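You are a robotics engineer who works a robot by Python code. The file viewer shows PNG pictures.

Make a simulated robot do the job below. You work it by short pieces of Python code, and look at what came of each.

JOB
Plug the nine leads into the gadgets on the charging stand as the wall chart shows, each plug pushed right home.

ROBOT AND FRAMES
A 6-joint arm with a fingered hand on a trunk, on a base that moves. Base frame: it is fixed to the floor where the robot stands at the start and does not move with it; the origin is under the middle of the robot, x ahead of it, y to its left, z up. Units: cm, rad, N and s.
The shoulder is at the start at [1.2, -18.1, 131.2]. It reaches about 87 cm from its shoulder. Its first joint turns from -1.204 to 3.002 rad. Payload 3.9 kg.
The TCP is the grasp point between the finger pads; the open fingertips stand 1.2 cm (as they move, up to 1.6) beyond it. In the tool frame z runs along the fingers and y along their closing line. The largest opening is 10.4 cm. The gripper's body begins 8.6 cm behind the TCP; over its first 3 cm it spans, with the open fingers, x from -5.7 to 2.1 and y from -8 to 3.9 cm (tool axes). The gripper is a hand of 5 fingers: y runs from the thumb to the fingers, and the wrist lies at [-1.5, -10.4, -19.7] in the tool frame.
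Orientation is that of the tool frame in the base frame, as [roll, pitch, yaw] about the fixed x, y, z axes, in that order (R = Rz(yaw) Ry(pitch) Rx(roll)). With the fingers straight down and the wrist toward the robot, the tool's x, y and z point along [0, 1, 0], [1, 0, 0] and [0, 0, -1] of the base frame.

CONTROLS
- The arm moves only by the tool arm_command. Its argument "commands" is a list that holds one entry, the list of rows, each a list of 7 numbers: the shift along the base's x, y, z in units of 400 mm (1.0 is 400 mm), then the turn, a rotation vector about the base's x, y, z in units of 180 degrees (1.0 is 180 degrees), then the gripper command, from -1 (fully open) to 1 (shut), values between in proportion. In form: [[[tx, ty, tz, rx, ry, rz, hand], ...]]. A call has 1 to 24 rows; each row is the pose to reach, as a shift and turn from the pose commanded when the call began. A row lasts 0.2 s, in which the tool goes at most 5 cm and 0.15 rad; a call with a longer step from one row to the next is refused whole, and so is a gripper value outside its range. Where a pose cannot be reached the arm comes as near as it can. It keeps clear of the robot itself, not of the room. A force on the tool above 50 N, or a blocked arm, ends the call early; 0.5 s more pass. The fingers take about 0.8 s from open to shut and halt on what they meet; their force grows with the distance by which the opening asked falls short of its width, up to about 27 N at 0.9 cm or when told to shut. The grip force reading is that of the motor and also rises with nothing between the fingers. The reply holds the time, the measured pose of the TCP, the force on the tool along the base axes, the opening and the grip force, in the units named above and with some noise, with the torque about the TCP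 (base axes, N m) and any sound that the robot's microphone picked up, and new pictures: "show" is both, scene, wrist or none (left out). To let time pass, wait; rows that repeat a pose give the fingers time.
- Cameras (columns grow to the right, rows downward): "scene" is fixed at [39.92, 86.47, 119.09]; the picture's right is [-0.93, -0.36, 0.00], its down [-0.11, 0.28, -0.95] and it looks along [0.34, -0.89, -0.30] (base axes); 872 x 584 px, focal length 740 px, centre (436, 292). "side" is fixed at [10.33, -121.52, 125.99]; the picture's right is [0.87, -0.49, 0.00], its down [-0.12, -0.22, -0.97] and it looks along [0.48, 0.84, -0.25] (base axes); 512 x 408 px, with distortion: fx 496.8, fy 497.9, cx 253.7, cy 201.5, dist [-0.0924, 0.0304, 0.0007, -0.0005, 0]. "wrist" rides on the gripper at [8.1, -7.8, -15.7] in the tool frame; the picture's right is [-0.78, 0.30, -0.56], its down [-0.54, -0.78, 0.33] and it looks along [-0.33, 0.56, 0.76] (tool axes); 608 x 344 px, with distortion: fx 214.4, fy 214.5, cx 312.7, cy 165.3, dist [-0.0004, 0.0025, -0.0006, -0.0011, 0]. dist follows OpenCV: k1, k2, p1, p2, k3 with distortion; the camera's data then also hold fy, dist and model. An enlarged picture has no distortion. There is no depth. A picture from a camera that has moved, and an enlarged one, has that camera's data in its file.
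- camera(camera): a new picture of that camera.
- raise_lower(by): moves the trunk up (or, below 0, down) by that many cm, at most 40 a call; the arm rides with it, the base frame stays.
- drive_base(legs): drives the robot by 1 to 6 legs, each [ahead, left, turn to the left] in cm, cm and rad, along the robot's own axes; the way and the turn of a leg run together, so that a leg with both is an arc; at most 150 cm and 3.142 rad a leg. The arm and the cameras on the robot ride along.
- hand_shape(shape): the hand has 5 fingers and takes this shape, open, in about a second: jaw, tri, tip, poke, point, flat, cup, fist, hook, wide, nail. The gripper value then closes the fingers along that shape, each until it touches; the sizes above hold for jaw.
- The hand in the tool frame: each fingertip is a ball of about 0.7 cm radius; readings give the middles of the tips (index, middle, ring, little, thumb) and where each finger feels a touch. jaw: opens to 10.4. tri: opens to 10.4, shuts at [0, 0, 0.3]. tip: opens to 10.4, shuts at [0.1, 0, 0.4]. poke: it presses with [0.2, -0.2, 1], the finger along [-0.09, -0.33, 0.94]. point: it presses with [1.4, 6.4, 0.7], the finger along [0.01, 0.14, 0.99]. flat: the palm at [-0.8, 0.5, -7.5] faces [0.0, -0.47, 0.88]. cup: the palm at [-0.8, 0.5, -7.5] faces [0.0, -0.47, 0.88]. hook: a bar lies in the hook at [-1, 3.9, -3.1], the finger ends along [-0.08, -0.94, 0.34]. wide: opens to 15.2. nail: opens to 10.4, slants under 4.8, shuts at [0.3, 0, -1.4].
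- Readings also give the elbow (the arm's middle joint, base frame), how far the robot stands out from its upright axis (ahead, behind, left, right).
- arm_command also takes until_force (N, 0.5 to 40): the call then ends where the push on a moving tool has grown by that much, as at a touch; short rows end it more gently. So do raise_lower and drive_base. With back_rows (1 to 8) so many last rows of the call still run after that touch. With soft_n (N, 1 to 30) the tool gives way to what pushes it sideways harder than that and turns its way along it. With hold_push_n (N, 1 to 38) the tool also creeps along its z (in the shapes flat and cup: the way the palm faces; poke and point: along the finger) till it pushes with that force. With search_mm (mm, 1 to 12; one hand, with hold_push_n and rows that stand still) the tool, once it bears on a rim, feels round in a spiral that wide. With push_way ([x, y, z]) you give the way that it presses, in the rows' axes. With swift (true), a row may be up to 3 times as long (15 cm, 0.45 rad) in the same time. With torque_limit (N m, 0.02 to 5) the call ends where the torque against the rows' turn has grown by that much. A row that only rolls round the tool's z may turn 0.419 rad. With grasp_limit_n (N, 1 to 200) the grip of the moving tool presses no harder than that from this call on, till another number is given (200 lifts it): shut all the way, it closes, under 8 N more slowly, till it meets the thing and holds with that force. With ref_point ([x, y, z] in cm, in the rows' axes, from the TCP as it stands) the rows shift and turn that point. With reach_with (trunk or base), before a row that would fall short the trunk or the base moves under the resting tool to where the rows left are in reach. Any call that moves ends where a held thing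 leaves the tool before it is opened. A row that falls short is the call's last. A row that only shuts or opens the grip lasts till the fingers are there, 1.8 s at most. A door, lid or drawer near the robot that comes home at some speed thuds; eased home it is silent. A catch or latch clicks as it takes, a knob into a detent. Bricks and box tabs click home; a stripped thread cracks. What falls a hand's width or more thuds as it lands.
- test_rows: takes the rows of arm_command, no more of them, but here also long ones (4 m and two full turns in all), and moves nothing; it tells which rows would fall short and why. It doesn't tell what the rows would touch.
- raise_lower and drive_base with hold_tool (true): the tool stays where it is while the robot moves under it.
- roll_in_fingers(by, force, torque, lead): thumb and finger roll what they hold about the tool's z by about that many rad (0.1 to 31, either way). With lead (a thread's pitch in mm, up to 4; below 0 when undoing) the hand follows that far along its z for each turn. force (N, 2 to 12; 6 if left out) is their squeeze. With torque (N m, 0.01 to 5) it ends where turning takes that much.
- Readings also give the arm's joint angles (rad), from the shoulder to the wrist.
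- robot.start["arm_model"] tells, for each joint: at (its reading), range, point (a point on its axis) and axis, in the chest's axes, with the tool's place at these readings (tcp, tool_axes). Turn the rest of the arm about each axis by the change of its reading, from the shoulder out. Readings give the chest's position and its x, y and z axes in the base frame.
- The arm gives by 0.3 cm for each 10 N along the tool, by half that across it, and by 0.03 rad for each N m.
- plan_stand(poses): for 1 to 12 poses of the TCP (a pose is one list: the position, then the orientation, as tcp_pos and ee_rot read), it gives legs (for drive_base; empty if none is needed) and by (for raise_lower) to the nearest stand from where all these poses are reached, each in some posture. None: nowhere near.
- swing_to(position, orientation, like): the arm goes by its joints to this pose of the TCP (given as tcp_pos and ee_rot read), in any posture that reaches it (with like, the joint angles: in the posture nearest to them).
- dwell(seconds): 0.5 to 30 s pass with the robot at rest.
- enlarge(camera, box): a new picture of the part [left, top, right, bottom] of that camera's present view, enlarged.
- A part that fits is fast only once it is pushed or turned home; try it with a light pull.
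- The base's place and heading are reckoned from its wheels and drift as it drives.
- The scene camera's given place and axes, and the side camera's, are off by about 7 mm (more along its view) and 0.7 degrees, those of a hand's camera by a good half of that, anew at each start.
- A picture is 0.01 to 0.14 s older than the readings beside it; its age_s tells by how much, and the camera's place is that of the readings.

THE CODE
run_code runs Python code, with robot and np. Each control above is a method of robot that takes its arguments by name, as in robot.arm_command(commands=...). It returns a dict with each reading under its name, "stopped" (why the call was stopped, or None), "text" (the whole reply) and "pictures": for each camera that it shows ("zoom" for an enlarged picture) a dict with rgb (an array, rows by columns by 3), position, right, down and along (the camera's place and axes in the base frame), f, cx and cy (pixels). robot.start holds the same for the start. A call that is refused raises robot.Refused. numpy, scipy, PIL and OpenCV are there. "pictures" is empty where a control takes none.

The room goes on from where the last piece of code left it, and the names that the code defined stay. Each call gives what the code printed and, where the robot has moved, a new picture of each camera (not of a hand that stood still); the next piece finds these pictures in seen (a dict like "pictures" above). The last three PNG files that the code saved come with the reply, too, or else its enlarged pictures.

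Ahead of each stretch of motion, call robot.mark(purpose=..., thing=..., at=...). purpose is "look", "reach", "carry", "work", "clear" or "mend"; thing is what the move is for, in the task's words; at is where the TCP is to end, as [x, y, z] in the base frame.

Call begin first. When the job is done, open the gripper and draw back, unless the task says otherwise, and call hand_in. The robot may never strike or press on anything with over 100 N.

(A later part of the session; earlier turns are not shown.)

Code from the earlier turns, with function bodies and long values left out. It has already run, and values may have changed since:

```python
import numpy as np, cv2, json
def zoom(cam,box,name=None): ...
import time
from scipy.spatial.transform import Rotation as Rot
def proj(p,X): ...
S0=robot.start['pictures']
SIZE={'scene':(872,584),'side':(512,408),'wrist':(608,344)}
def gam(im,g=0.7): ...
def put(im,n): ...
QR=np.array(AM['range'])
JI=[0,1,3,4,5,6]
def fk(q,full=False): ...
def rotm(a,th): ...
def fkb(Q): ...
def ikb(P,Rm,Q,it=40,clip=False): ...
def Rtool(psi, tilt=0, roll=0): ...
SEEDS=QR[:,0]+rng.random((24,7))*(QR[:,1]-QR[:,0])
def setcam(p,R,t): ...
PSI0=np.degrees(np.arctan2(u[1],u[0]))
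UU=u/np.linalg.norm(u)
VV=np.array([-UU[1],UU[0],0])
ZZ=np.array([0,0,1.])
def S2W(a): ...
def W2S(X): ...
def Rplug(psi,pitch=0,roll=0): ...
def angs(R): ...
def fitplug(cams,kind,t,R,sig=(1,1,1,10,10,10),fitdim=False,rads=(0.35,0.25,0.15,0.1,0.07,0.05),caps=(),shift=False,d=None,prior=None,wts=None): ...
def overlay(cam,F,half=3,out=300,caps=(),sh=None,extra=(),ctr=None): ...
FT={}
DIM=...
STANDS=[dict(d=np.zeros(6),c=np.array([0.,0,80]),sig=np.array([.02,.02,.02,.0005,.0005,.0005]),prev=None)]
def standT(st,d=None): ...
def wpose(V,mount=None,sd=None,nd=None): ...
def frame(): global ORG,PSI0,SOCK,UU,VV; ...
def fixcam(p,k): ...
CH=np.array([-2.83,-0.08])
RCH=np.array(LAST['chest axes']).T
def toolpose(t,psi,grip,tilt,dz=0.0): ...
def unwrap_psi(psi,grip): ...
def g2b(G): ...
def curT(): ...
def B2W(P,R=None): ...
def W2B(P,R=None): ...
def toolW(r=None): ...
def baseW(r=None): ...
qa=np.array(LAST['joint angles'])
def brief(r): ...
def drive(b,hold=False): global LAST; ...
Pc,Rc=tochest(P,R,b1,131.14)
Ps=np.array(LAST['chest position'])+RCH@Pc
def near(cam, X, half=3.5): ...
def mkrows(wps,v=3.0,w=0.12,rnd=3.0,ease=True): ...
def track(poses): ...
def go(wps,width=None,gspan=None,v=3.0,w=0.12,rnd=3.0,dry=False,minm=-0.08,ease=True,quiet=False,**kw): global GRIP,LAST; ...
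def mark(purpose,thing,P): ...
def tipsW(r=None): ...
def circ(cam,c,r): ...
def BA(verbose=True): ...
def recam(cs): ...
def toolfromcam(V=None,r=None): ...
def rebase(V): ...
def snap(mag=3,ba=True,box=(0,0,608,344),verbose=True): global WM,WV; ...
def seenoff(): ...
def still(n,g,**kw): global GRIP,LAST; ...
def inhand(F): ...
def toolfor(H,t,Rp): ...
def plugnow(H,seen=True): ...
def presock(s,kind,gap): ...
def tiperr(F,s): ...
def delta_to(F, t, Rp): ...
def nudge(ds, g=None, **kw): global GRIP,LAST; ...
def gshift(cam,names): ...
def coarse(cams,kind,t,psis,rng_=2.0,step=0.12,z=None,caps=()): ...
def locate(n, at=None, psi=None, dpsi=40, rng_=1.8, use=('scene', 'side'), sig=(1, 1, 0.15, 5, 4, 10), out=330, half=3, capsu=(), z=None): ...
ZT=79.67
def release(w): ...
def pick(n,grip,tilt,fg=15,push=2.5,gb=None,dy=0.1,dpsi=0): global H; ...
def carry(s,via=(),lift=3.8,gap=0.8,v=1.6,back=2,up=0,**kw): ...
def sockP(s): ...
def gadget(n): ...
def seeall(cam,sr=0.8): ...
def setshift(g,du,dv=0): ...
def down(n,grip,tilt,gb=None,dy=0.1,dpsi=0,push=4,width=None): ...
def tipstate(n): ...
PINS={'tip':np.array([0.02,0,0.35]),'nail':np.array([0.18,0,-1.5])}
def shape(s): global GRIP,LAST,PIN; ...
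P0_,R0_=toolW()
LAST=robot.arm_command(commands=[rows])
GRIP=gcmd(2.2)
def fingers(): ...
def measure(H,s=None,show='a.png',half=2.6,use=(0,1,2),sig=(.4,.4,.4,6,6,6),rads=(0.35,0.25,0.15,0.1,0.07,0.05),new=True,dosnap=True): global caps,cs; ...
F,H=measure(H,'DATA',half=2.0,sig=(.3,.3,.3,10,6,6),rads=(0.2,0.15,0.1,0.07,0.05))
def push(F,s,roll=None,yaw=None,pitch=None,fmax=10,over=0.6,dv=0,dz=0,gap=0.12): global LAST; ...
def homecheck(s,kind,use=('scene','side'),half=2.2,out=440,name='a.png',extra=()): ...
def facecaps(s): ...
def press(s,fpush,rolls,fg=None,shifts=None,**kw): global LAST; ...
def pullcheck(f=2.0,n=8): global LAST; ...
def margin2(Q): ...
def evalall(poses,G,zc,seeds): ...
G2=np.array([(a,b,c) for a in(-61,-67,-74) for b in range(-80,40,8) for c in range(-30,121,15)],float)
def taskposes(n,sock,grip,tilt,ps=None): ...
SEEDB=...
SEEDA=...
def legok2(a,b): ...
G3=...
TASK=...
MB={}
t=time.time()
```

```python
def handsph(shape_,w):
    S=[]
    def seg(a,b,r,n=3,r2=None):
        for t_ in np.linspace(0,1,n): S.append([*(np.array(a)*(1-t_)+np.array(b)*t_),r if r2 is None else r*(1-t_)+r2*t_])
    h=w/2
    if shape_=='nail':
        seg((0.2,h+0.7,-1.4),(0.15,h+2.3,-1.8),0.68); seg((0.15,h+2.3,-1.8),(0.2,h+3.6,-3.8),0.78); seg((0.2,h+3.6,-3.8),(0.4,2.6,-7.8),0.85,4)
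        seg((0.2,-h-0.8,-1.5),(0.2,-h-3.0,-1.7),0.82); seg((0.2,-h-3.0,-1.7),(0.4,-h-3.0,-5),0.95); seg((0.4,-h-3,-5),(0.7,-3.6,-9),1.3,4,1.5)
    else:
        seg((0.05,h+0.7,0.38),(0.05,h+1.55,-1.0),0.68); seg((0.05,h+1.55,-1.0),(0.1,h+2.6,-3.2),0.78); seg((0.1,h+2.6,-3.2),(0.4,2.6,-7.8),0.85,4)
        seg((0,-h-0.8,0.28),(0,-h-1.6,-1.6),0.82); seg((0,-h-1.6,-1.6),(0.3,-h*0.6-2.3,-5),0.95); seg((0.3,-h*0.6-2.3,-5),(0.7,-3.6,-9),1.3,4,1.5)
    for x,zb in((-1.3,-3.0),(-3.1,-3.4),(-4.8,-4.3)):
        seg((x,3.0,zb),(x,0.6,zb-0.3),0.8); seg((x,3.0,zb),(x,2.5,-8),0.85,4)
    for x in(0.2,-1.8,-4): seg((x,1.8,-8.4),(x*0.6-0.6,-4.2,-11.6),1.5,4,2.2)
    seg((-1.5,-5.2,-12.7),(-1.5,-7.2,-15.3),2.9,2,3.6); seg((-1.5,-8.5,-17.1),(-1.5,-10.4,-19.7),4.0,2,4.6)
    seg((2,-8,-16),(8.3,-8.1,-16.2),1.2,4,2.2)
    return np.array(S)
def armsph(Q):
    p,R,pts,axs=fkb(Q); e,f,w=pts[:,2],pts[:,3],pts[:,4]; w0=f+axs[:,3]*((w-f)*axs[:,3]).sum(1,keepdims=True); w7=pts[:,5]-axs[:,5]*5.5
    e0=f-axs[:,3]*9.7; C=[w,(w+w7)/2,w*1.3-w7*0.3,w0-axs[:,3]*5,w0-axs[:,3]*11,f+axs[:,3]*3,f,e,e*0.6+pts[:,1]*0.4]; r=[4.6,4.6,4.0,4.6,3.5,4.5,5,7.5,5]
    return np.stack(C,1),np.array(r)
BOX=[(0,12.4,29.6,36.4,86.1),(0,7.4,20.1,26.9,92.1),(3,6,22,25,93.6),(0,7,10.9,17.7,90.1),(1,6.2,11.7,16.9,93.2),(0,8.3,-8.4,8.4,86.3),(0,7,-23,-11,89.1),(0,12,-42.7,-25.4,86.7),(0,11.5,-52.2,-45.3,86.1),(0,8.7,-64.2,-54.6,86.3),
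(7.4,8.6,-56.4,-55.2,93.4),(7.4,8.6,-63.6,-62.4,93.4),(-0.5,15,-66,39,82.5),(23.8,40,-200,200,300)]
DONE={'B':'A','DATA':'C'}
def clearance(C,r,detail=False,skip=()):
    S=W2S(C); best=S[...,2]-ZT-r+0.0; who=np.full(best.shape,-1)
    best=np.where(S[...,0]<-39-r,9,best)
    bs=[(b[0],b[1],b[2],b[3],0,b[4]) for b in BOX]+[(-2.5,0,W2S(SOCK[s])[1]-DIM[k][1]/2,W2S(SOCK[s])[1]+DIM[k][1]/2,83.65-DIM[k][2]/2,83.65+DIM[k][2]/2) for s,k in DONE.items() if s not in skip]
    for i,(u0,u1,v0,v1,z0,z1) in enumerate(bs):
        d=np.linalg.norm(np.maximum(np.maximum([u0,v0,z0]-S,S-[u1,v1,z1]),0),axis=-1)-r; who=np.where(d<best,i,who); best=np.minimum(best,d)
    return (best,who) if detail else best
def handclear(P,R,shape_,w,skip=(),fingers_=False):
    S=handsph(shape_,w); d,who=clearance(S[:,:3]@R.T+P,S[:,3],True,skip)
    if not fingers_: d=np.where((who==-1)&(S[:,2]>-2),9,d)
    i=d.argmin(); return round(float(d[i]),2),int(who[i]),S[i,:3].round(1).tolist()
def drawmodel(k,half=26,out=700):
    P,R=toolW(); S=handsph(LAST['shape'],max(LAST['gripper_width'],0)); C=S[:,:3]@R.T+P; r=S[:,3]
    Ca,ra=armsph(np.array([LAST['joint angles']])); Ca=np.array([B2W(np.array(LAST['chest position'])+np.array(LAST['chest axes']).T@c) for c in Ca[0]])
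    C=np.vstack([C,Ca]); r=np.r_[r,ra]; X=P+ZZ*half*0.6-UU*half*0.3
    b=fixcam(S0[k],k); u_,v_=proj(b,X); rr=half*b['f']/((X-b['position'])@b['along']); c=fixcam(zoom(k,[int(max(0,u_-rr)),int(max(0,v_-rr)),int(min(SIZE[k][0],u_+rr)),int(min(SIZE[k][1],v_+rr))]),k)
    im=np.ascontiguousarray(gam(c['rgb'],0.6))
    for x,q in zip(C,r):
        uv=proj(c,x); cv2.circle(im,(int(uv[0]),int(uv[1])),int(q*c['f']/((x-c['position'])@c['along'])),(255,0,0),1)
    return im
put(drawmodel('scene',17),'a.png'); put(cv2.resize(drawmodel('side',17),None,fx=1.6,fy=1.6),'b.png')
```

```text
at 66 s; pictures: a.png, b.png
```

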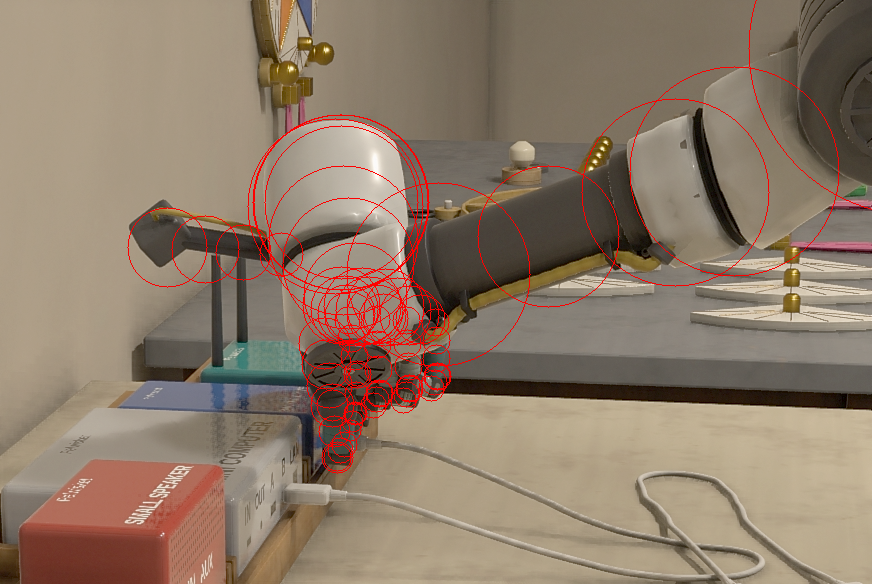

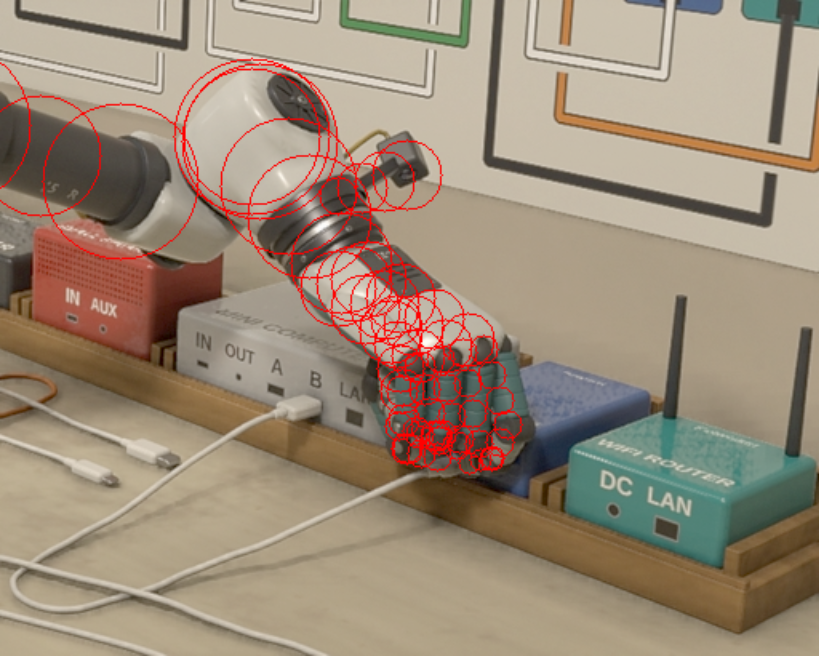

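```python
def armsph(Q):
    p,R,pts,axs=fkb(Q); e,f,w=pts[:,2],pts[:,3],pts[:,4]; w0=f+axs[:,3]*((w-f)*axs[:,3]).sum(1,keepdims=True)
    C=[w,w0,w0+(w0-w)*0.3,w0-axs[:,3]*5,w0-axs[:,3]*11,f+axs[:,3]*3,f,e,e*0.6+pts[:,1]*0.4]; r=[4.8,4.5,3.5,4.6,3.5,4.5,5,7.5,5]
    return np.stack(C,1),np.array(r)
def reachmap(psi,beta,sd,br,zc=135.3,dus=range(30,75,5),dvs=range(-65,20,5),z=80.4):
    G=np.array([(-du,-dv,beta) for du in dus for dv in dvs],float); X=S2W([0,0,z])
    idx,mm,Qa,Qb=evalall([toolpose(X,PSI0+psi,1,3,0),toolpose(X,PSI0+psi,1,3,4)],G,zc,sd); M=np.full(len(G),-1.)
    if len(idx): k=((Qa[:,5]>0)==(br=='B'))&(Qa[:,0]<1.8); np.maximum.at(M,idx[k],mm[k])
    return M.reshape(len(dus),-1)
for beta in(50,65,80):
    print('beta',beta,' columns dv -65..15 step 5; headings -115,-88,-70,-20,0(socket)')
    Ms=[reachmap(ps,beta,SEEDB,'B',z=83.8 if ps==0 else 80.4) for ps in(-115,-88,-70,-20,0)]
    for i,du in enumerate(range(30,75,5)):
        print(du,' | '.join(''.join('.' if m<0 else str(min(9,int(m*10))) for m in M[i]) for M in Ms))
```

```text
beta 50  columns dv -65..15 step 5; headings -115,-88,-70,-20,0(socket)
30 ..........2554322 | .........24310... | ........1321..... | .......021....... | ........00.......
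35 .........14653322 | ........034210... | ........2420..... | .......022....... | ........02.......
40 ....0...135543222 | ...0....343210..0 | .......03320..... | .......0320...... | .........20......
45 .....023454432222 | ....1224432100000 | ...100243210..... | .......1420...... | .........30......
50 .......023322221. | ......132210000.. | ....02332100..... | ......03320...... | .........31......
55 ................. | ........00100.... | ......011100..... | ...22245310...... | ........431......
60 ................. | ................. | ................. | ....1343210...... | ..0....4320.....0
65 ................. | ................. | ................. | ......010........ | ....234321.......
70 ................. | ................. | ................. | ................. | ......110........
beta 65  columns dv -65..15 step 5; headings -115,-88,-70,-20,0(socket)
30 ............14664 | ...........244321 | ..........03320.. | .........020..... | .........01......
35 ............25654 | ...........254321 | ..........033210. | .........021..... | ..........10.....
40 ............35654 | ...........354211 | ..........043200. | .........0320.... | ..........12.....
45 ...........146544 | ..........1443211 | ..........243100. | ..........320.... | ...........20....
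50 .......1012455432 | ......0.024432111 | .........24321000 | ..........321.... | ...........31....
55 .........011110.. | ........1222210.. | ......023332100.. | .........24210... | ...........310...
60 ................. | ................. | ..........00..... | ....0..02442100.. | ...........320...
65 ................. | ................. | ................. | ......0233321.... | ..........5320...
70 ................. | ................. | ................. | ................. | ......1134420....
beta 80  columns dv -65..15 step 5; headings -115,-88,-70,-20,0(socket)
30 ..............146 | .............1464 | ............03532 | ...........120... | ...........10....
35 ..............036 | .............0464 | .............2532 | ...........1320.. | ...........020...
40 ..............046 | .............0454 | .............2532 | ............221.. | ............120..
45 ..............156 | .............1454 | .............3432 | ............2310. | .............31..
50 .............0354 | .............3543 | ............04321 | ............1320. | .............120.
55 .........00023210 | ...........13321. | ...........134320 | ............23200 | ..............21.
60 ................. | ................. | ..........0100... | ...........043210 | .............2310
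65 ................. | ................. | ................. | ..........133320. | .............4310
70 ................. | ................. | ................. | ................. | ............4431.
at 66 s; pictures: none, as the robot has not moved
```

```python
ims=locate('w2A',dpsi=10,rng_=0.6,sig=(1,1,.1,2,2,10))+locate('w2B',dpsi=10,rng_=0.6,sig=(1,1,.1,2,2,10)); put(np.hstack(ims),'a.png')
PIN=PINS['nail']; ZC=135.3
def bestbase(poses,br,us=(-63,),vs=range(-60,60,2),bs=(60,),top=5,zc=None):
    G=np.array([(a,b,c) for a in us for b in vs for c in bs if legok2(a,b)],float)
    idx,mm,Qa,Qb=evalall(poses,G,zc or ZC,SEEDB if br=='B' else SEEDA); out=[]; s_=set()
    for j in np.argsort(-mm):
        if (Qa[j,5]>0)!=(br=='B') or Qa[j,0]>1.8 or idx[j] in s_: continue
        s_.add(idx[j]); out.append((G[idx[j]],mm[j],Qa[j],Qb[j]))
    for g,m,a,b in out[:top]: print('  ',g,round(m,2),a[JI],b[JI])
    return out
def pickposes(n,tilt=2,ps=None,grip=1):
    F=FT[n]; ps=angs(F['R'])[0] if ps is None else ps+PSI0; t0=F['t'].copy(); t0[2]=ZT+0.7
    return [toolpose(t0,ps,grip,tilt,6),toolpose(t0,ps,grip,tilt,0)]
def insposes(s,tilt=2,grip=1): return [toolpose(SOCK[s]-UU*3+ZZ*1,PSI0,grip,tilt,0.3),toolpose(SOCK[s]+UU*0.5,PSI0,grip,tilt,0.3),toolpose(SOCK[s]-UU,PSI0,grip,tilt,4)]
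print(handclear(*pickposes('w2A')[1],'nail',2.5),handclear(*toolpose(SOCK['c4'],PSI0,1,2,0.3),'nail',1.2))
o=bestbase(pickposes('w2A'),'B',us=(-62,),bs=(50,55,60,65,70),top=8)
o2=bestbase(insposes('c4'),'B',us=(-62,-65,-68),bs=(60,),top=6)
```

```text
w2A [ -6.93 -31.47  80.1 ] [-88.38  -0.99  -1.97] [0.8, 0.72] 18.8
w2B [-11.73 -31.58  80.04] [-88.77  -0.29  -1.1 ] [0.95, 0.7] 16.4
(1.22, -1, [0.2, 4.2, -2.8]) (0.6, 5, [0.3, -3.6, -3.4])
   [-62. -22.  70.] 0.2 [-0.47  1.13  0.9  -1.37  1.55  0.35] [-0.18  0.95  0.6  -1.67  1.6   0.21]
   [-62. -24.  70.] 0.2 [-0.38  1.1   0.89 -1.44  1.59  0.39] [-0.12  0.93  0.6  -1.72  1.61  0.24]
   [-62. -20.  70.] 0.2 [-0.55  1.15  0.9  -1.3   1.52  0.31] [-0.23  0.96  0.6  -1.63  1.58  0.18]
   [-62. -26.  70.] 0.19 [-0.3   1.07  0.88 -1.5   1.62  0.43] [-0.06  0.91  0.59 -1.77  1.63  0.27]
   [-62. -18.  70.] 0.18 [-0.63  1.17  0.89 -1.24  1.49  0.26] [-0.28  0.97  0.58 -1.59  1.57  0.14]
   [-62. -28.  70.] 0.18 [-0.22  1.04  0.87 -1.57  1.66  0.46] [ 0.    0.89  0.58 -1.82  1.64  0.29]
   [-62. -16.  70.] 0.17 [-0.7   1.19  0.88 -1.18  1.46  0.21] [-0.32  0.98  0.57 -1.56  1.55  0.1 ]
   [-62. -22.  65.] 0.16 [-0.22  1.05  0.86 -1.62  1.68  0.37] [ 0.01  0.9   0.56 -1.87  1.66  0.2 ]
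   [-65.  20.  60.] 0.51 [-0.57  1.23  1.19 -2.2   1.33 -0.71] [-0.62  1.32  1.17 -2.1   1.31 -0.74]
   [-62.  16.  60.] 0.48 [-0.54  1.19  1.34 -2.27  1.44 -0.6 ] [-0.58  1.3   1.33 -2.16  1.42 -0.61]
   [-65.  18.  60.] 0.46 [-0.5   1.19  1.21 -2.26  1.39 -0.71] [-0.52  1.28  1.19 -2.17  1.39 -0.74]
   [-62.  18.  60.] 0.46 [-0.62  1.24  1.33 -2.21  1.36 -0.59] [-0.69  1.36  1.31 -2.07  1.32 -0.6 ]
   [-65.  22.  60.] 0.43 [-0.65  1.26  1.17 -2.14  1.26 -0.72] [-0.72  1.37  1.15 -2.02  1.22 -0.74]
   [-62.  14.  60.] 0.42 [-0.46  1.15  1.35 -2.33  1.52 -0.61] [-0.48  1.24  1.34 -2.24  1.51 -0.63]
at 66 s; pictures: a.png
```

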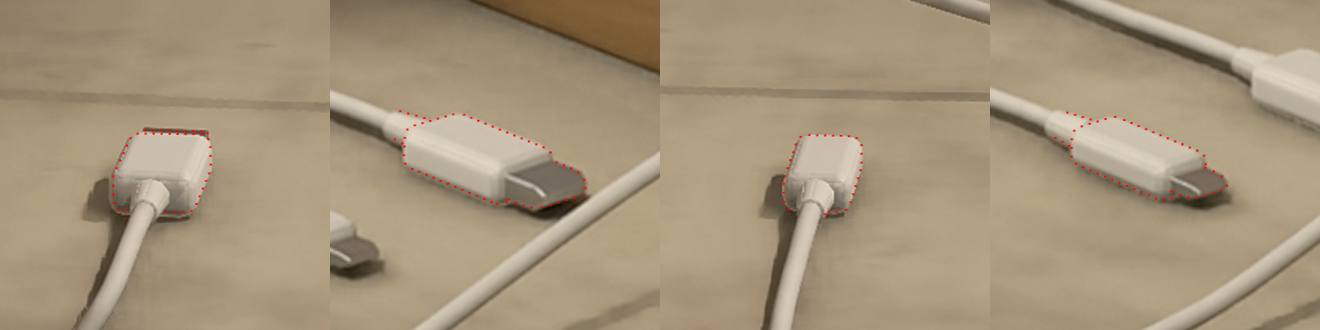

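```python
for zc in(131.2,135.3):
    print('zc',zc)
    for nm,ps in(('w2A',pickposes('w2A')),('w2B',pickposes('w2B')),('k3A',pickposes('k3A')),('w1B',pickposes('w1B')),('k2B',pickposes('k2B')),('o1',pickposes('o1')),('c4',insposes('c4'))):
        o=bestbase(ps,'B',us=(-62.5,),bs=(70,),top=0,zc=zc); print(nm,[(int(g[1]),round(float(m),2)) for g,m,_,_ in sorted(o,key=lambda a:a[0][1]) if m>0.1][::2])
```

```text
zc 131.2
w2A [(-40, 0.13), (-36, 0.19), (-32, 0.27), (-28, 0.33), (-24, 0.38), (-20, 0.23)]
w2B [(-50, 0.1), (-46, 0.13), (-42, 0.18), (-38, 0.26), (-34, 0.34), (-30, 0.42)]
k3A [(-24, 0.11), (-20, 0.19), (-16, 0.3), (-12, 0.39), (-8, 0.32)]
w1B [(-52, 0.12), (-48, 0.32), (-44, 0.36), (-40, 0.36), (-36, 0.39), (-32, 0.44), (-28, 0.52), (-24, 0.63), (-20, 0.69), (-16, 0.49), (-12, 0.16)]
k2B [(4, 0.11), (8, 0.25)]
o1 [(-52, 0.44), (-48, 0.39), (-44, 0.35), (-40, 0.31), (-36, 0.26), (-32, 0.16)]
c4 [(-4, 0.14), (0, 0.29), (4, 0.37)]
zc 135.3
w2A [(-30, 0.11), (-26, 0.15), (-22, 0.16), (-18, 0.14)]
w2B [(-44, 0.16), (-40, 0.24), (-36, 0.3), (-32, 0.38), (-28, 0.43), (-24, 0.48), (-20, 0.31)]
k3A [(-32, 0.11), (-28, 0.12), (-24, 0.15), (-20, 0.21), (-16, 0.3), (-12, 0.39), (-8, 0.46), (-4, 0.39)]
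w1B [(-48, 0.19), (-44, 0.35), (-40, 0.4), (-36, 0.45), (-32, 0.49), (-28, 0.55), (-24, 0.64), (-20, 0.71), (-16, 0.58), (-12, 0.4), (-8, 0.18)]
k2B [(4, 0.11), (8, 0.26), (12, 0.38), (16, 0.23)]
o1 [(-52, 0.45), (-48, 0.51), (-44, 0.48), (-40, 0.46), (-36, 0.45), (-32, 0.42), (-28, 0.22)]
c4 [(-6, 0.13), (-2, 0.23), (2, 0.35), (6, 0.48), (10, 0.27)]
at 66 s; pictures: none, as the robot has not moved
```

```python
ZC=131.2
def chestpose(P,R,b):
    # the pose now (base frame) that becomes P,R once the base stands at b
    c=baseW(); D=rotm(ZZ,c[2]-b[2]); return np.r_[c[:2],0]+D@(P-np.r_[b[:2],0]),D@R
b2=g2b([-62.5,-25,69])[0]
Ph,Rh=toolpose(FT['w2A']['t'],angs(FT['w2A']['R'])[0],1,2,11)
o=bestbase([(Ph,Rh)],'B',us=(-62.5,),vs=(-25,),bs=(69,)); qB=o[0][2]
Ps,Rs_=chestpose(Ph,Rh,b2); print(W2S(Ps))
P0_,R0_=toolW(); Pr=S2W([-17,-45,95]); Rr=Rtool(PSI0+5,5)
poses=go([(P0_+ZZ*3-UU*0.5,R0_),(Pr,Rr)],dry=True); qa=track(poses)[1][-1]
o_=np.array(LAST['chest position']); Rc=np.array(LAST['chest axes']).T
for a in np.linspace(0,1,9):
    q=qa*(1-a)+a*qB; p,R_=fk(q); Pw,Rw=B2W(o_+Rc@p,Rc@R_); print(round(a,2),W2S(Pw),handclear(Pw,Rw,'nail',3))
```

```text
Traceback (most recent call last):
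  File "code64", line 8, in <module>
    o=bestbase([(Ph,Rh)],'B',us=(-62.5,),vs=(-25,),bs=(69,)); qB=o[0][2]
                                                                 ~^^^
IndexError: list index out of range
at 66 s; pictures: none, as the robot has not moved
```

```python
for zc in(131.2,135.3):
  for dz in(5,8,11,14):
    for du in(0,-6,-12):
        Ph,Rh=toolpose(FT['w2A']['t']+UU*du,angs(FT['w2A']['R'])[0],1,2,dz)
        o=bestbase([(Ph,Rh)],'B',us=(-62.5,),vs=(-27,),bs=(69,),top=0,zc=zc); print(zc,dz,du,[(round(m,2),q[JI]) for g,m,q,_ in o])
```

```text
131.2 5 0 [(np.float64(0.34), array([-0.28,  1.12,  0.94, -1.48,  1.66,  0.48]))]
131.2 5 -6 [(np.float64(0.53), array([-0.62,  1.24,  1.26, -1.24,  1.4 ,  0.62]))]
131.2 5 -12 []
131.2 8 0 [(np.float64(0.39), array([-0.42,  1.24,  1.04, -1.31,  1.61,  0.52]))]
131.2 8 -6 []
131.2 8 -12 []
131.2 11 0 []
131.2 11 -6 []
131.2 11 -12 []
131.2 14 0 []
131.2 14 -6 []
131.2 14 -12 []
135.3 5 0 [(np.float64(0.32), array([-0.14,  1.  ,  0.79, -1.66,  1.68,  0.4 ]))]
135.3 5 -6 [(np.float64(0.49), array([-0.42,  1.06,  1.12, -1.47,  1.51,  0.58]))]
135.3 5 -12 [(np.float64(0.54), array([-0.61,  1.09,  1.37, -1.4 ,  1.34,  0.72]))]
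135.3 8 0 [(np.float64(0.33), array([-0.24,  1.09,  0.9 , -1.53,  1.67,  0.46]))]
135.3 8 -6 [(np.float64(0.55), array([-0.55,  1.18,  1.22, -1.31,  1.45,  0.61]))]
135.3 8 -12 [(np.float64(0.36), array([-0.79,  1.28,  1.47, -1.19,  1.2 ,  0.71]))]
135.3 11 0 [(np.float64(0.37), array([-0.37,  1.19,  1.01, -1.38,  1.63,  0.51]))]
135.3 11 -6 [(np.float64(0.28), array([-0.87,  1.45,  1.34, -0.96,  1.23,  0.55]))]
135.3 11 -12 []
135.3 14 0 [(np.float64(0.47), array([-0.57,  1.35,  1.11, -1.15,  1.53,  0.52]))]
135.3 14 -6 []
135.3 14 -12 []
at 66 s; pictures: none, as the robot has not moved
```

```python
def smin(Q):
    Q=np.atleast_2d(Q); p,R,pts,axs=fkb(Q); J=np.concatenate([np.cross(axs,p[:,None]-pts)/30,axs],2); return np.linalg.svd(J,compute_uv=False)[:,-1]
_m2=margin2
def margin2(Q):
    Q2=Q.reshape(-1,7); return np.minimum(_m2(Q2),smin(Q2)*4-0.1).reshape(Q.shape[:-1]) if len(Q2) else np.zeros(0)
margin=margin2
ZC=135.3
print(smin(np.array([LAST['joint angles']])))
Ph,Rh=toolpose(FT['w2A']['t'],angs(FT['w2A']['R'])[0],1,2,11)
o=bestbase([(Ph,Rh)]+pickposes('w2A'),'B',us=(-62,),vs=range(-34,-16,2),bs=(66,70),top=6)
b2=g2b([-62,-26,70])[0]; qB=bestbase([(Ph,Rh)],'B',us=(-62,),vs=(-26,),bs=(70,))[0][2]
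Pr=S2W([-17,-45,95]); Rr=Rtool(PSI0+5,5)
poses=go([(P0_+ZZ*0.1,R0_),(Pr-ZZ*4.1,Rr)],dry=True); qa=track(poses)[1][-1]
o_=np.array(LAST['chest position'])+ZZ*4.1; Rc=np.array(LAST['chest axes']).T
for a in np.linspace(0,1,9):
    q=qa*(1-a)+a*qB; p,R_=fk(q); Pw,Rw=B2W(o_+Rc@p,Rc@R_); print(round(a,2),W2S(Pw),handclear(Pw,Rw,'nail',3))
```

```text
[0.12]
   [-62. -24.  70.] 0.2 [-0.7   1.33  1.07 -1.08  1.45  0.42] [-0.12  0.93  0.6  -1.72  1.61  0.24]
   [-62. -26.  70.] 0.19 [-0.54  1.26  1.06 -1.22  1.53  0.48] [-0.06  0.91  0.59 -1.77  1.63  0.27]
   [-62. -28.  70.] 0.18 [-0.41  1.2   1.04 -1.33  1.6   0.53] [ 0.    0.89  0.58 -1.82  1.64  0.29]
   [-62. -22.  66.] 0.17 [-0.49  1.24  1.04 -1.3   1.58  0.44] [-0.03  0.91  0.57 -1.83  1.65  0.21]
   [-62. -20.  66.] 0.17 [-0.62  1.3   1.04 -1.19  1.51  0.38] [-0.08  0.93  0.57 -1.79  1.63  0.17]
   [-62. -24.  66.] 0.17 [-0.37  1.19  1.03 -1.4   1.64  0.48] [ 0.03  0.89  0.57 -1.88  1.66  0.23]
   [-62. -26.  70.] 0.38 [-0.54  1.26  1.06 -1.22  1.53  0.48] [-0.54  1.26  1.06 -1.22  1.53  0.48]
rows 15 margin -9.0 at 12 [-0.79  1.51  1.91  0.62 -1.25  2.51] end [-0.55  1.28  1.97  0.6  -1.55  2.37]
0.0 [-17.08 -41.65  94.61] (9.0, -1, [0.2, 2.2, -1.4])
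0.12 [ -9.5  -41.27  95.7 ] (12.77, 7, [0.2, 3.8, -1.8])
0.25 [ -4.28 -39.85  97.67] (12.38, 7, [0.2, 2.2, -1.4])
0.38 [ -2.05 -37.59  98.84] (12.82, 7, [0.2, -2.3, -1.5])
0.5 [ -2.87 -35.38  98.14] (12.39, 7, [0.2, -2.3, -1.5])
0.62 [ -6.52 -34.39  95.54] (11.39, 7, [0.2, 2.2, -1.4])
0.75 [-12.61 -35.52  92.04] (9.0, -1, [0.2, 2.2, -1.4])
0.88 [-20.6  -38.94  89.32] (9.0, -1, [0.2, 2.2, -1.4])
1.0 [-29.57 -43.88  89.06] (9.0, -1, [0.2, 2.2, -1.4])
at 66 s; pictures: none, as the robot has not moved
```

```python
P0_,R0_=toolW()
mark('clear','let go of the plug in backup drive DATA',P0_+ZZ*4)
release(1.9)
LAST=robot.raise_lower(by=4.1); brief(LAST); print(LAST['chest position'])
mark('reach','USB-A plug of the white lead for charger 4',Ph-ZZ*10.6)
go([(S2W([-9,-47,92]),Rtool(PSI0+3,4))],width=2.6,v=2.5)
Ps,Rs_=chestpose(Ph,Rh,b2); Pb,Rb=W2B(Ps,Rs_)
LAST=robot.swing_to(position=Pb.tolist(),orientation=Rot.from_matrix(Rb).as_euler('xyz').tolist(),like=qB.tolist()); brief(LAST)
assert LAST['joint angles'][5]>0 and not LAST['stopped']
drive(b2)
snap()
ims=locate('w2A',dpsi=10,rng_=0.6,sig=(1,1,.1,2,2,10),use=('scene','side','wrist'))
homecheck('DATA','C',out=330,extra=ims[-1:])
```

```text
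{'clock': 67.7, 'stopped': None, 'tcp_pos': [85.54, -44.67, 83.1], 'ft_force': [0.4, 0.6, 0.8], 'moment': [-0.01, 0.0, -0.02], 'gripper_width': 1.88, 'finger_force': 0.1, 'joint angles': [0.616, 0.534, 0.0, 0.48, -0.44, -1.211, 1.772]} tips [0.27, 1.66, -1.28] [0.25, -1.72, -1.49]
    ['mean force: [0.58, 0.06, -0.14]', "joints allow a turn about the tool's z of: [0.0, -2.094]"]
{'clock': 68.8, 'stopped': None, 'tcp_pos': [85.36, -44.57, 87.02], 'ft_force': [1.5, -0.5, 0.0], 'moment': [-0.05, -0.03, -0.05], 'gripper_width': 1.88, 'finger_force': 0.1, 'joint angles': [0.618, 0.532, 0.0, 0.466, -0.445, -1.206, 1.775]} tips [0.27, 1.66, -1.28] [0.25, -1.72, -1.49]
[15.8, -6.33, 135.3]
{'clock': 71.1, 'stopped': None, 'tcp_pos': [78.2, -43.82, 92.47], 'ft_force': [-0.6, -0.7, 0.4], 'moment': [0.02, -0.01, -0.03], 'gripper_width': 2.6, 'finger_force': 0.1, 'joint angles': [0.016, 0.822, 0.0, 1.447, 0.178, -1.583, 1.826]} tips [0.14, 2.1, -1.37] [0.2, -2.12, -1.49]
    ["joints allow a turn about the tool's z of: [1.222, -0.873]"]
   off target [ 0.13 -0.09  0.08] [ 0.32 -0.11  0.1 ]
{'clock': 76.9, 'stopped': None, 'tcp_pos': [57.01, -43.29, 89.94], 'ft_force': [-0.5, 0.2, 0.4], 'moment': [-0.01, 0.01, 0.01], 'gripper_width': 2.6, 'finger_force': 0.1, 'joint angles': [-0.661, 1.335, 0.0, 1.133, -1.115, 1.45, 0.501]} tips [0.14, 2.1, -1.37] [0.2, -2.12, -1.49]
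{'clock': 79.6, 'stopped': None, 'tcp_pos': [77.31, -28.09, 90.0], 'ft_force': [-0.4, -0.5, -0.4], 'moment': [-0.05, 0.03, 0.0], 'gripper_width': 2.6, 'finger_force': 0.1, 'joint angles': [-0.661, 1.337, 0.0, 1.136, -1.114, 1.449, 0.504]} tips [0.14, 2.1, -1.37] [0.2, -2.12, -1.49]
base [-62.29 -26.33] 68.4
few landmarks ['t_pc2', 't_pc3']
w2A [ -6.95 -31.48  80.11] [-89.32  -0.63  -1.55] [0.69, 0.65, 0.49] 24.1
at 80 s; pictures: scene, wrist, side, a.png
```

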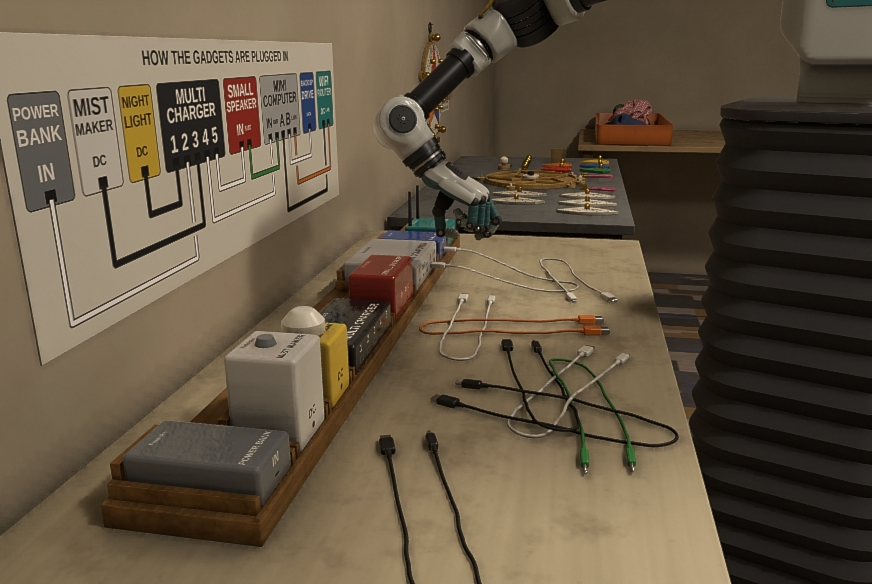

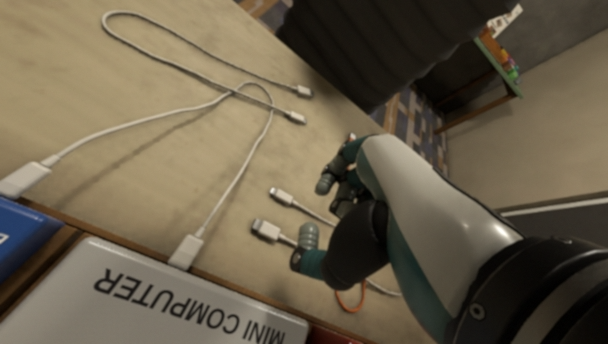

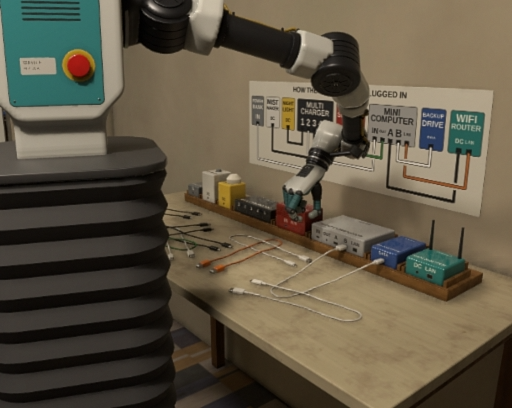

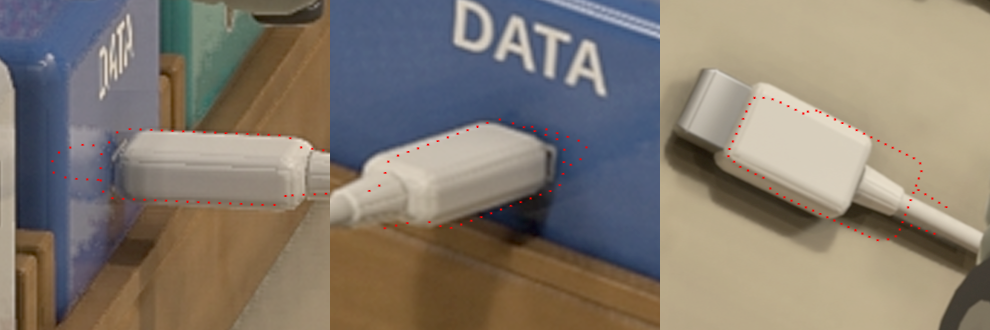

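```python
def regplugs(ns,rng_=2.0,out=330):
    # the plugs' poses are known from the fixed cameras; correct the stand by where the wrist camera sees them
    st=STANDS[-1]; A=[];B=[]; ims=[]; caps=fingers(); dps=[]
    for n in ns:
        F0=FT[n]; c=near('wrist',F0['t']-F0['R'][:,0],3+rng_*0.6)
        if c is None: continue
        ps=angs(F0['R'])[0]; s_,t,p2=coarse([c],F0['kind'],F0['t']-F0['R'][:,0],[ps-3,ps,ps+3],rng_,z=F0['t'][2])
        F=fitplug([c],F0['kind'],t,rotm(ZZ,np.radians(p2-ps))@F0['R'],sig=np.array((1,1,.003,1,1,5)),rads=(0.25,0.15,0.1,0.07,0.05),caps=caps)
        print('  wrist sees',n,'off',W2S(F['t'])-W2S(F0['t']),round(angs(F['R'])[0]-ps,1),F['q']); ims.append(overlay(c,F,3,out,caps=caps))
        if F['q'][0]>0.55: A.append(F['t']-F['R'][:,0]*1.2); B.append(F0['t']-F0['R'][:,0]*1.2); dps.append(ps-angs(F['R'])[0])
    if not A: return ims
    A=np.array(A); B=np.array(B); a=A-A.mean(0); b=B-B.mean(0)
    w1=(a[:,:2]**2).sum()/0.08**2; th=(np.cross(a,b)[:,2].sum()/0.08**2+np.radians(sum(dps))/np.radians(1.5)**2)/(w1+len(A)/np.radians(1.5)**2+1/np.radians(1.0)**2)
    Rs,ts=standT(st); D=rotm(ZZ,th); R2=D@Rs; t2=D@(ts-A[0])+B[0]; t2[2]=ts[2]
    st['d']=np.r_[R2@st['c']+t2-st['c'],Rot.from_matrix(R2).as_rotvec()]; c=baseW(); print('  stand',st['d'][:3],round(np.degrees(th),2),'base',W2S([c[0],c[1],0])[:2],round(np.degrees(c[2])-PSI0,1)); return ims
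locate('w2A',dpsi=5,rng_=0.4,sig=(1,1,.1,2,2,10))
ims=regplugs(['w2A','w2B']); put(np.hstack(ims),'a.png')
print(gshift(setcam(WM,*wpose(WV)),['t_pc1','t_pc2','t_pc3']))
```

```text
w2A [ -6.94 -31.48  80.11] [-88.35  -0.92  -2.32] [0.71, 0.68] 17.9
  wrist sees w2A off [-0.01 -1.09 -0.  ] -2.3 [0.71]
  wrist sees w2B off [-0.02 -0.99 -0.  ] -0.9 [0.99]
  stand [-0.23 -0.45 -0.38] 0.87 base [-62.39 -26.08] 69.3
{'t_pc1': [-0.06, -0.12, 0.0], 't_pc2': [-0.07, -0.1, 0.0], 't_pc3': [-0.09, -0.08, 0.0]}
at 80 s; pictures: a.png
```

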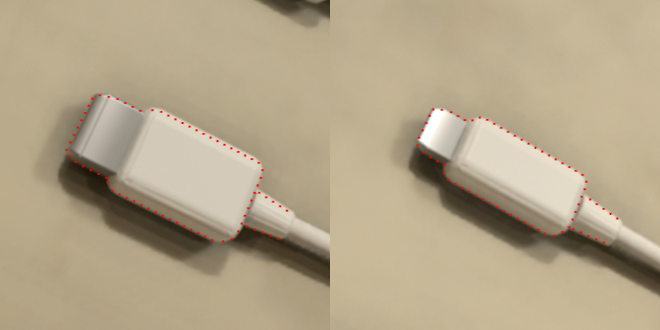

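```python
DIM['A']=[2.5,1.6,0.82,0.92,1.2,0.45]
def shut(n,f1=5,f2=12,push=3):
    global H
    Pt,Rt=toolW(); Pt=Pt+SOFF_; F=FT[n]
    still(2,1.0,hold_push_n=push,grasp_limit_n=f1,push_way=[0,0,-1])
    T=np.array(LAST['fingertips']); mid=(T[0]+T[4])/2; t=Rt.T@(F['t']-Pt); t[1]=mid[1]+0.04
    H=dict(t=t,R=Rt.T@F['R'],kind=F['kind']); print('   in hand',H['t'])
SOFF_=seenoff(); print(SOFF_)
down('w2A',1,2,dy=0.05,push=3)
shut('w2A')
F,H=measure(H,None); tipstate('w2A')
o=bestbase(insposes('c4'),'B',us=(-62.5,-65),bs=(69,),top=6)
```

```text
[ 0.07 -0.09 -0.14]
   off target [-0.01 -0.08  0.05] [ 0.11  0.12 -0.17]
{'clock': 84.6, 'stopped': None, 'tcp_pos': [77.58, -27.38, 79.23], 'ft_force': [0.1, 0.6, -0.3], 'moment': [0.01, 0.01, -0.01], 'gripper_width': 2.6, 'finger_force': 0.1, 'joint angles': [-0.089, 0.927, 0.0, 0.667, -1.751, 1.639, 0.314]} tips [0.14, 2.1, -1.37] [0.2, -2.12, -1.49]
    ['mean force: [0.07, 0.16, 0.17]', "joints allow a turn about the tool's z of: [1.745, -2.793]"]
{'clock': 86.5, 'stopped': None, 'tcp_pos': [77.47, -27.44, 79.41], 'ft_force': [-0.2, 0.4, 3.5], 'moment': [0.02, 0.03, -0.01], 'gripper_width': 1.19, 'finger_force': 4.3, 'joint angles': [-0.08, 0.925, 0.0, 0.653, -1.758, 1.642, 0.305]} tips [0.29, 1.16, -1.37] [0.31, -1.49, -1.52]
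    ['mean force: [-0.56, 0.48, 3.61]', 'touch: [[0.23, 0.95, -0.94], -, -, -, [0.24, -0.95, -1.41]]', "joints allow a turn about the tool's z of: [1.745, -2.793]"]
   in hand [ 1.78 -0.13 -1.35]
few landmarks []
plug [ -6.99 -31.44  80.08] yaw,pitch,roll [-91.05  -1.03   2.08] q [0.54, 0.61, 0.89] | in hand [ 1.8  -0.05 -1.18] moved [0.02 0.08 0.17] [ 4.47  0.05 -2.73]
   tips along, across, over table [-1.56 -1.26  0.55 -1.55  1.39  0.69]
   [-65.   8.  69.] 0.52 [-0.5   1.18  1.24 -2.21  1.47 -0.57] [-0.54  1.28  1.22 -2.1   1.45 -0.59]
   [-62.5   8.   69. ] 0.5 [-0.58  1.2   1.34 -2.17  1.46 -0.48] [-0.65  1.33  1.33 -2.04  1.41 -0.48]
   [-65.  10.  69.] 0.48 [-0.59  1.22  1.24 -2.14  1.4  -0.56] [-0.66  1.33  1.22 -2.01  1.36 -0.58]
   [-65.   6.  69.] 0.46 [-0.41  1.14  1.23 -2.27  1.54 -0.58] [-0.43  1.22  1.22 -2.19  1.53 -0.61]
   [-62.5   6.   69. ] 0.46 [-0.48  1.15  1.33 -2.24  1.54 -0.49] [-0.53  1.26  1.32 -2.13  1.51 -0.5 ]
   [-65.   4.  69.] 0.39 [-0.32  1.09  1.23 -2.34  1.6  -0.6 ] [-0.33  1.17  1.22 -2.27  1.61 -0.62]
at 87 s; pictures: scene, wrist, side, a.png
```

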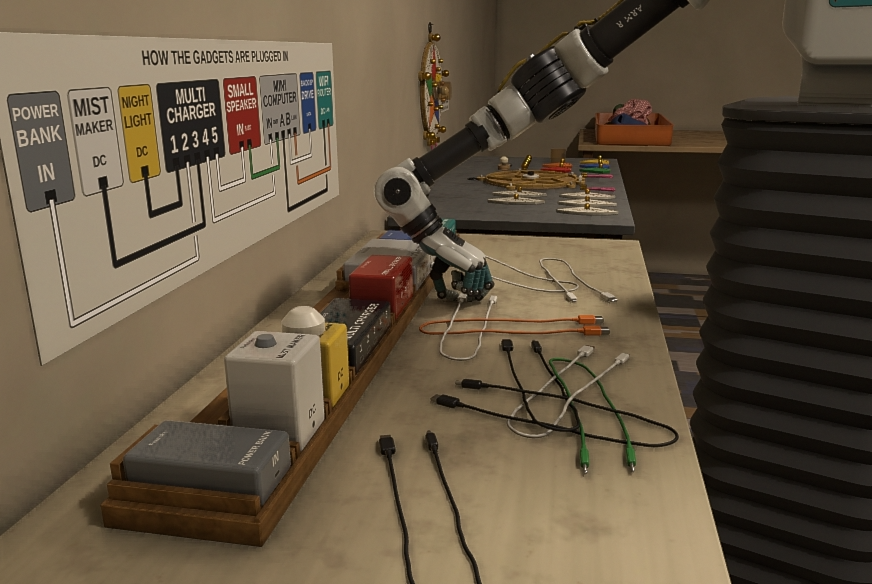

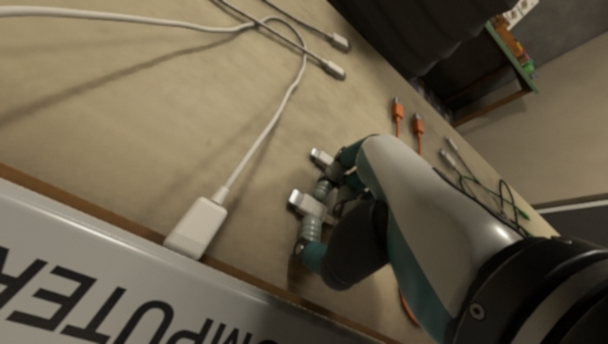

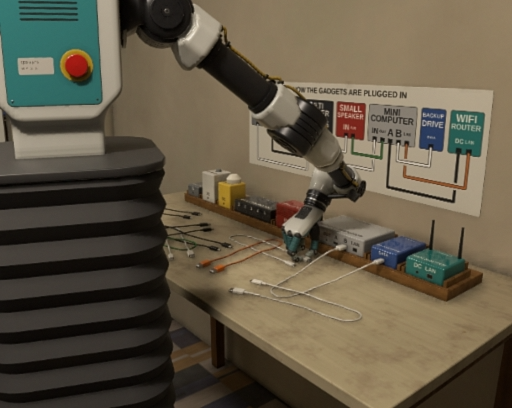

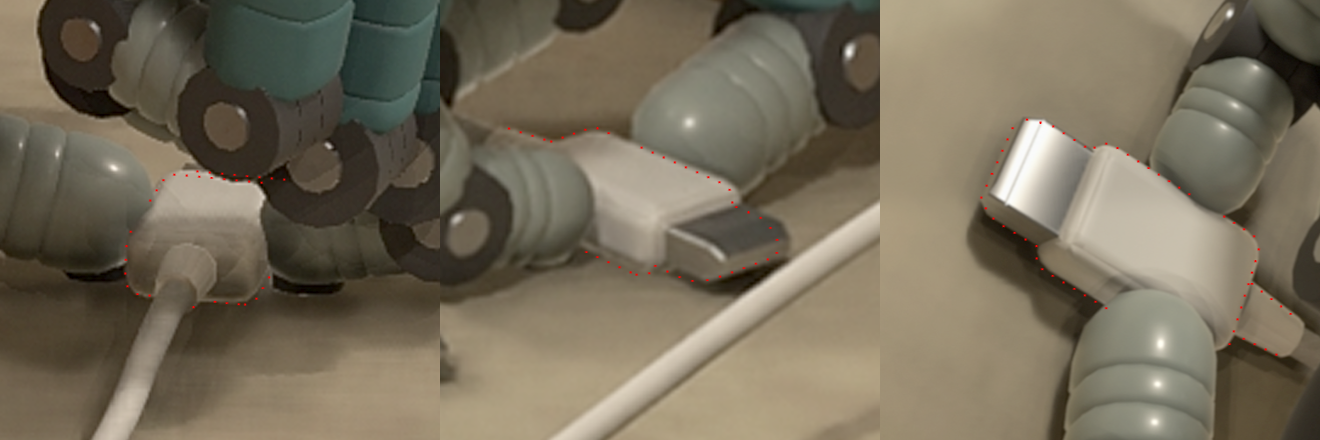

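```python
DIM['A']=[2.5,1.56,0.82,0.92,1.2,0.45]
def plugpose(uvz,psi,pitch=0): return toolfor(H,S2W(uvz),Rplug(PSI0+psi,pitch))
def checkpath(poses,w=None,skip=()):
    ms,qs=track(poses); o_=np.array(LAST['chest position']); Rc=np.array(LAST['chest axes']).T; Rs,ts=curT()
    C,r=armsph(qs); ac=clearance((C@Rc.T+o_)@Rs.T+ts,r).min()
    hc=[handclear(P,R,LAST['shape'],LAST['gripper_width'] if w is None else w,skip) for P,R,*_ in poses]; j=int(np.argmin([h[0] for h in hc]))
    print('   rows',len(poses),'margin',ms.min().round(2),'at',ms.argmin(),'arm clear',round(ac,1),'hand clear',hc[j],'at',j,'end q',qs[-1][JI]); return ms.min(),ac,hc[j][0]
def plan(wps,**kw):
    return checkpath(mkrows(wps,kw.get('v',2.0),0.12,kw.get('rnd',2.5)),kw.get('w'),kw.get('skip',()))
H['R']=inhand(dict(F,R=Rplug(angs(F['R'])[0],0,1)))['R']
P0_,R0_=toolW(); wps=[(P0_+ZZ*3,R0_),plugpose((-6.5,-30,87),-45)]
m,ac,hc=plan(wps); assert m>0.05 and ac>2
still(1,1.0,grasp_limit_n=15)
mark('carry','USB-A plug of the white lead to charger 4',sockP('c4'))
go(wps,v=1.2,rnd=2.5); assert not LAST['stopped']
drive(g2b([-63.5,6,69])[0])
snap()
```

```text
rows 10 margin 0.15 at 9 arm clear 6.4 hand clear (2.18, -1, [0.2, 3.5, -2.8]) at 0 end q [-0.19  1.04  1.15 -2.02  1.85 -0.  ]
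{'clock': 87.2, 'stopped': None, 'tcp_pos': [77.46, -27.45, 79.42], 'ft_force': [-1.2, 0.1, 4.3], 'moment': [-0.03, 0.05, 0.01], 'gripper_width': 1.11, 'finger_force': 15.1, 'joint angles': [-0.08, 0.925, 0.0, 0.654, -1.758, 1.642, 0.307]} tips [0.29, 1.16, -1.37] [0.25, -1.41, -1.57]
    ['mean force: [-0.56, 0.26, 2.68]', 'touch: [[0.16, 0.79, -0.88], -, -, -, [0.1, -0.88, -1.05]]', "joints allow a turn about the tool's z of: [1.745, -2.793]"]
{'clock': 89.7, 'stopped': None, 'tcp_pos': [76.8, -26.75, 85.99], 'ft_force': [0.6, 0.7, 0.0], 'moment': [0.02, 0.02, 0.02], 'gripper_width': 0.88, 'finger_force': 15.0, 'joint angles': [-0.211, 1.051, 0.0, 1.175, -2.009, 1.84, 0.016]} tips [0.64, 1.09, -1.36] [0.22, -1.52, -1.52]
    ['touch: [[0.35, 0.7, -0.95], -, -, -, [0.45, -0.89, -1.19]]', "joints allow a turn about the tool's z of: [1.571, -2.269]"]
   off target [ 0.06 -0.05 -0.16] [ 0.17 -0.38  0.14]
{'clock': 92.5, 'stopped': None, 'tcp_pos': [71.69, 5.13, 85.85], 'ft_force': [-0.3, -0.4, -0.1], 'moment': [0.05, -0.01, 0.0], 'gripper_width': 0.88, 'finger_force': 15.0, 'joint angles': [-0.209, 1.049, 0.0, 1.171, -2.009, 1.84, 0.016]} tips [0.84, 1.04, -1.27] [0.41, -1.39, -1.51]
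    ['touch: [[0.65, 0.66, -1.04], -, -, -, [0.59, -0.83, -1.29]]']
base [-63.38   6.93] 68.9
few landmarks ['t_chg0', 't_chg1', 't_chg2']
at 92 s; pictures: scene, wrist, side, 685_zoom.png, 686_zoom.png, 687_zoom.png
```

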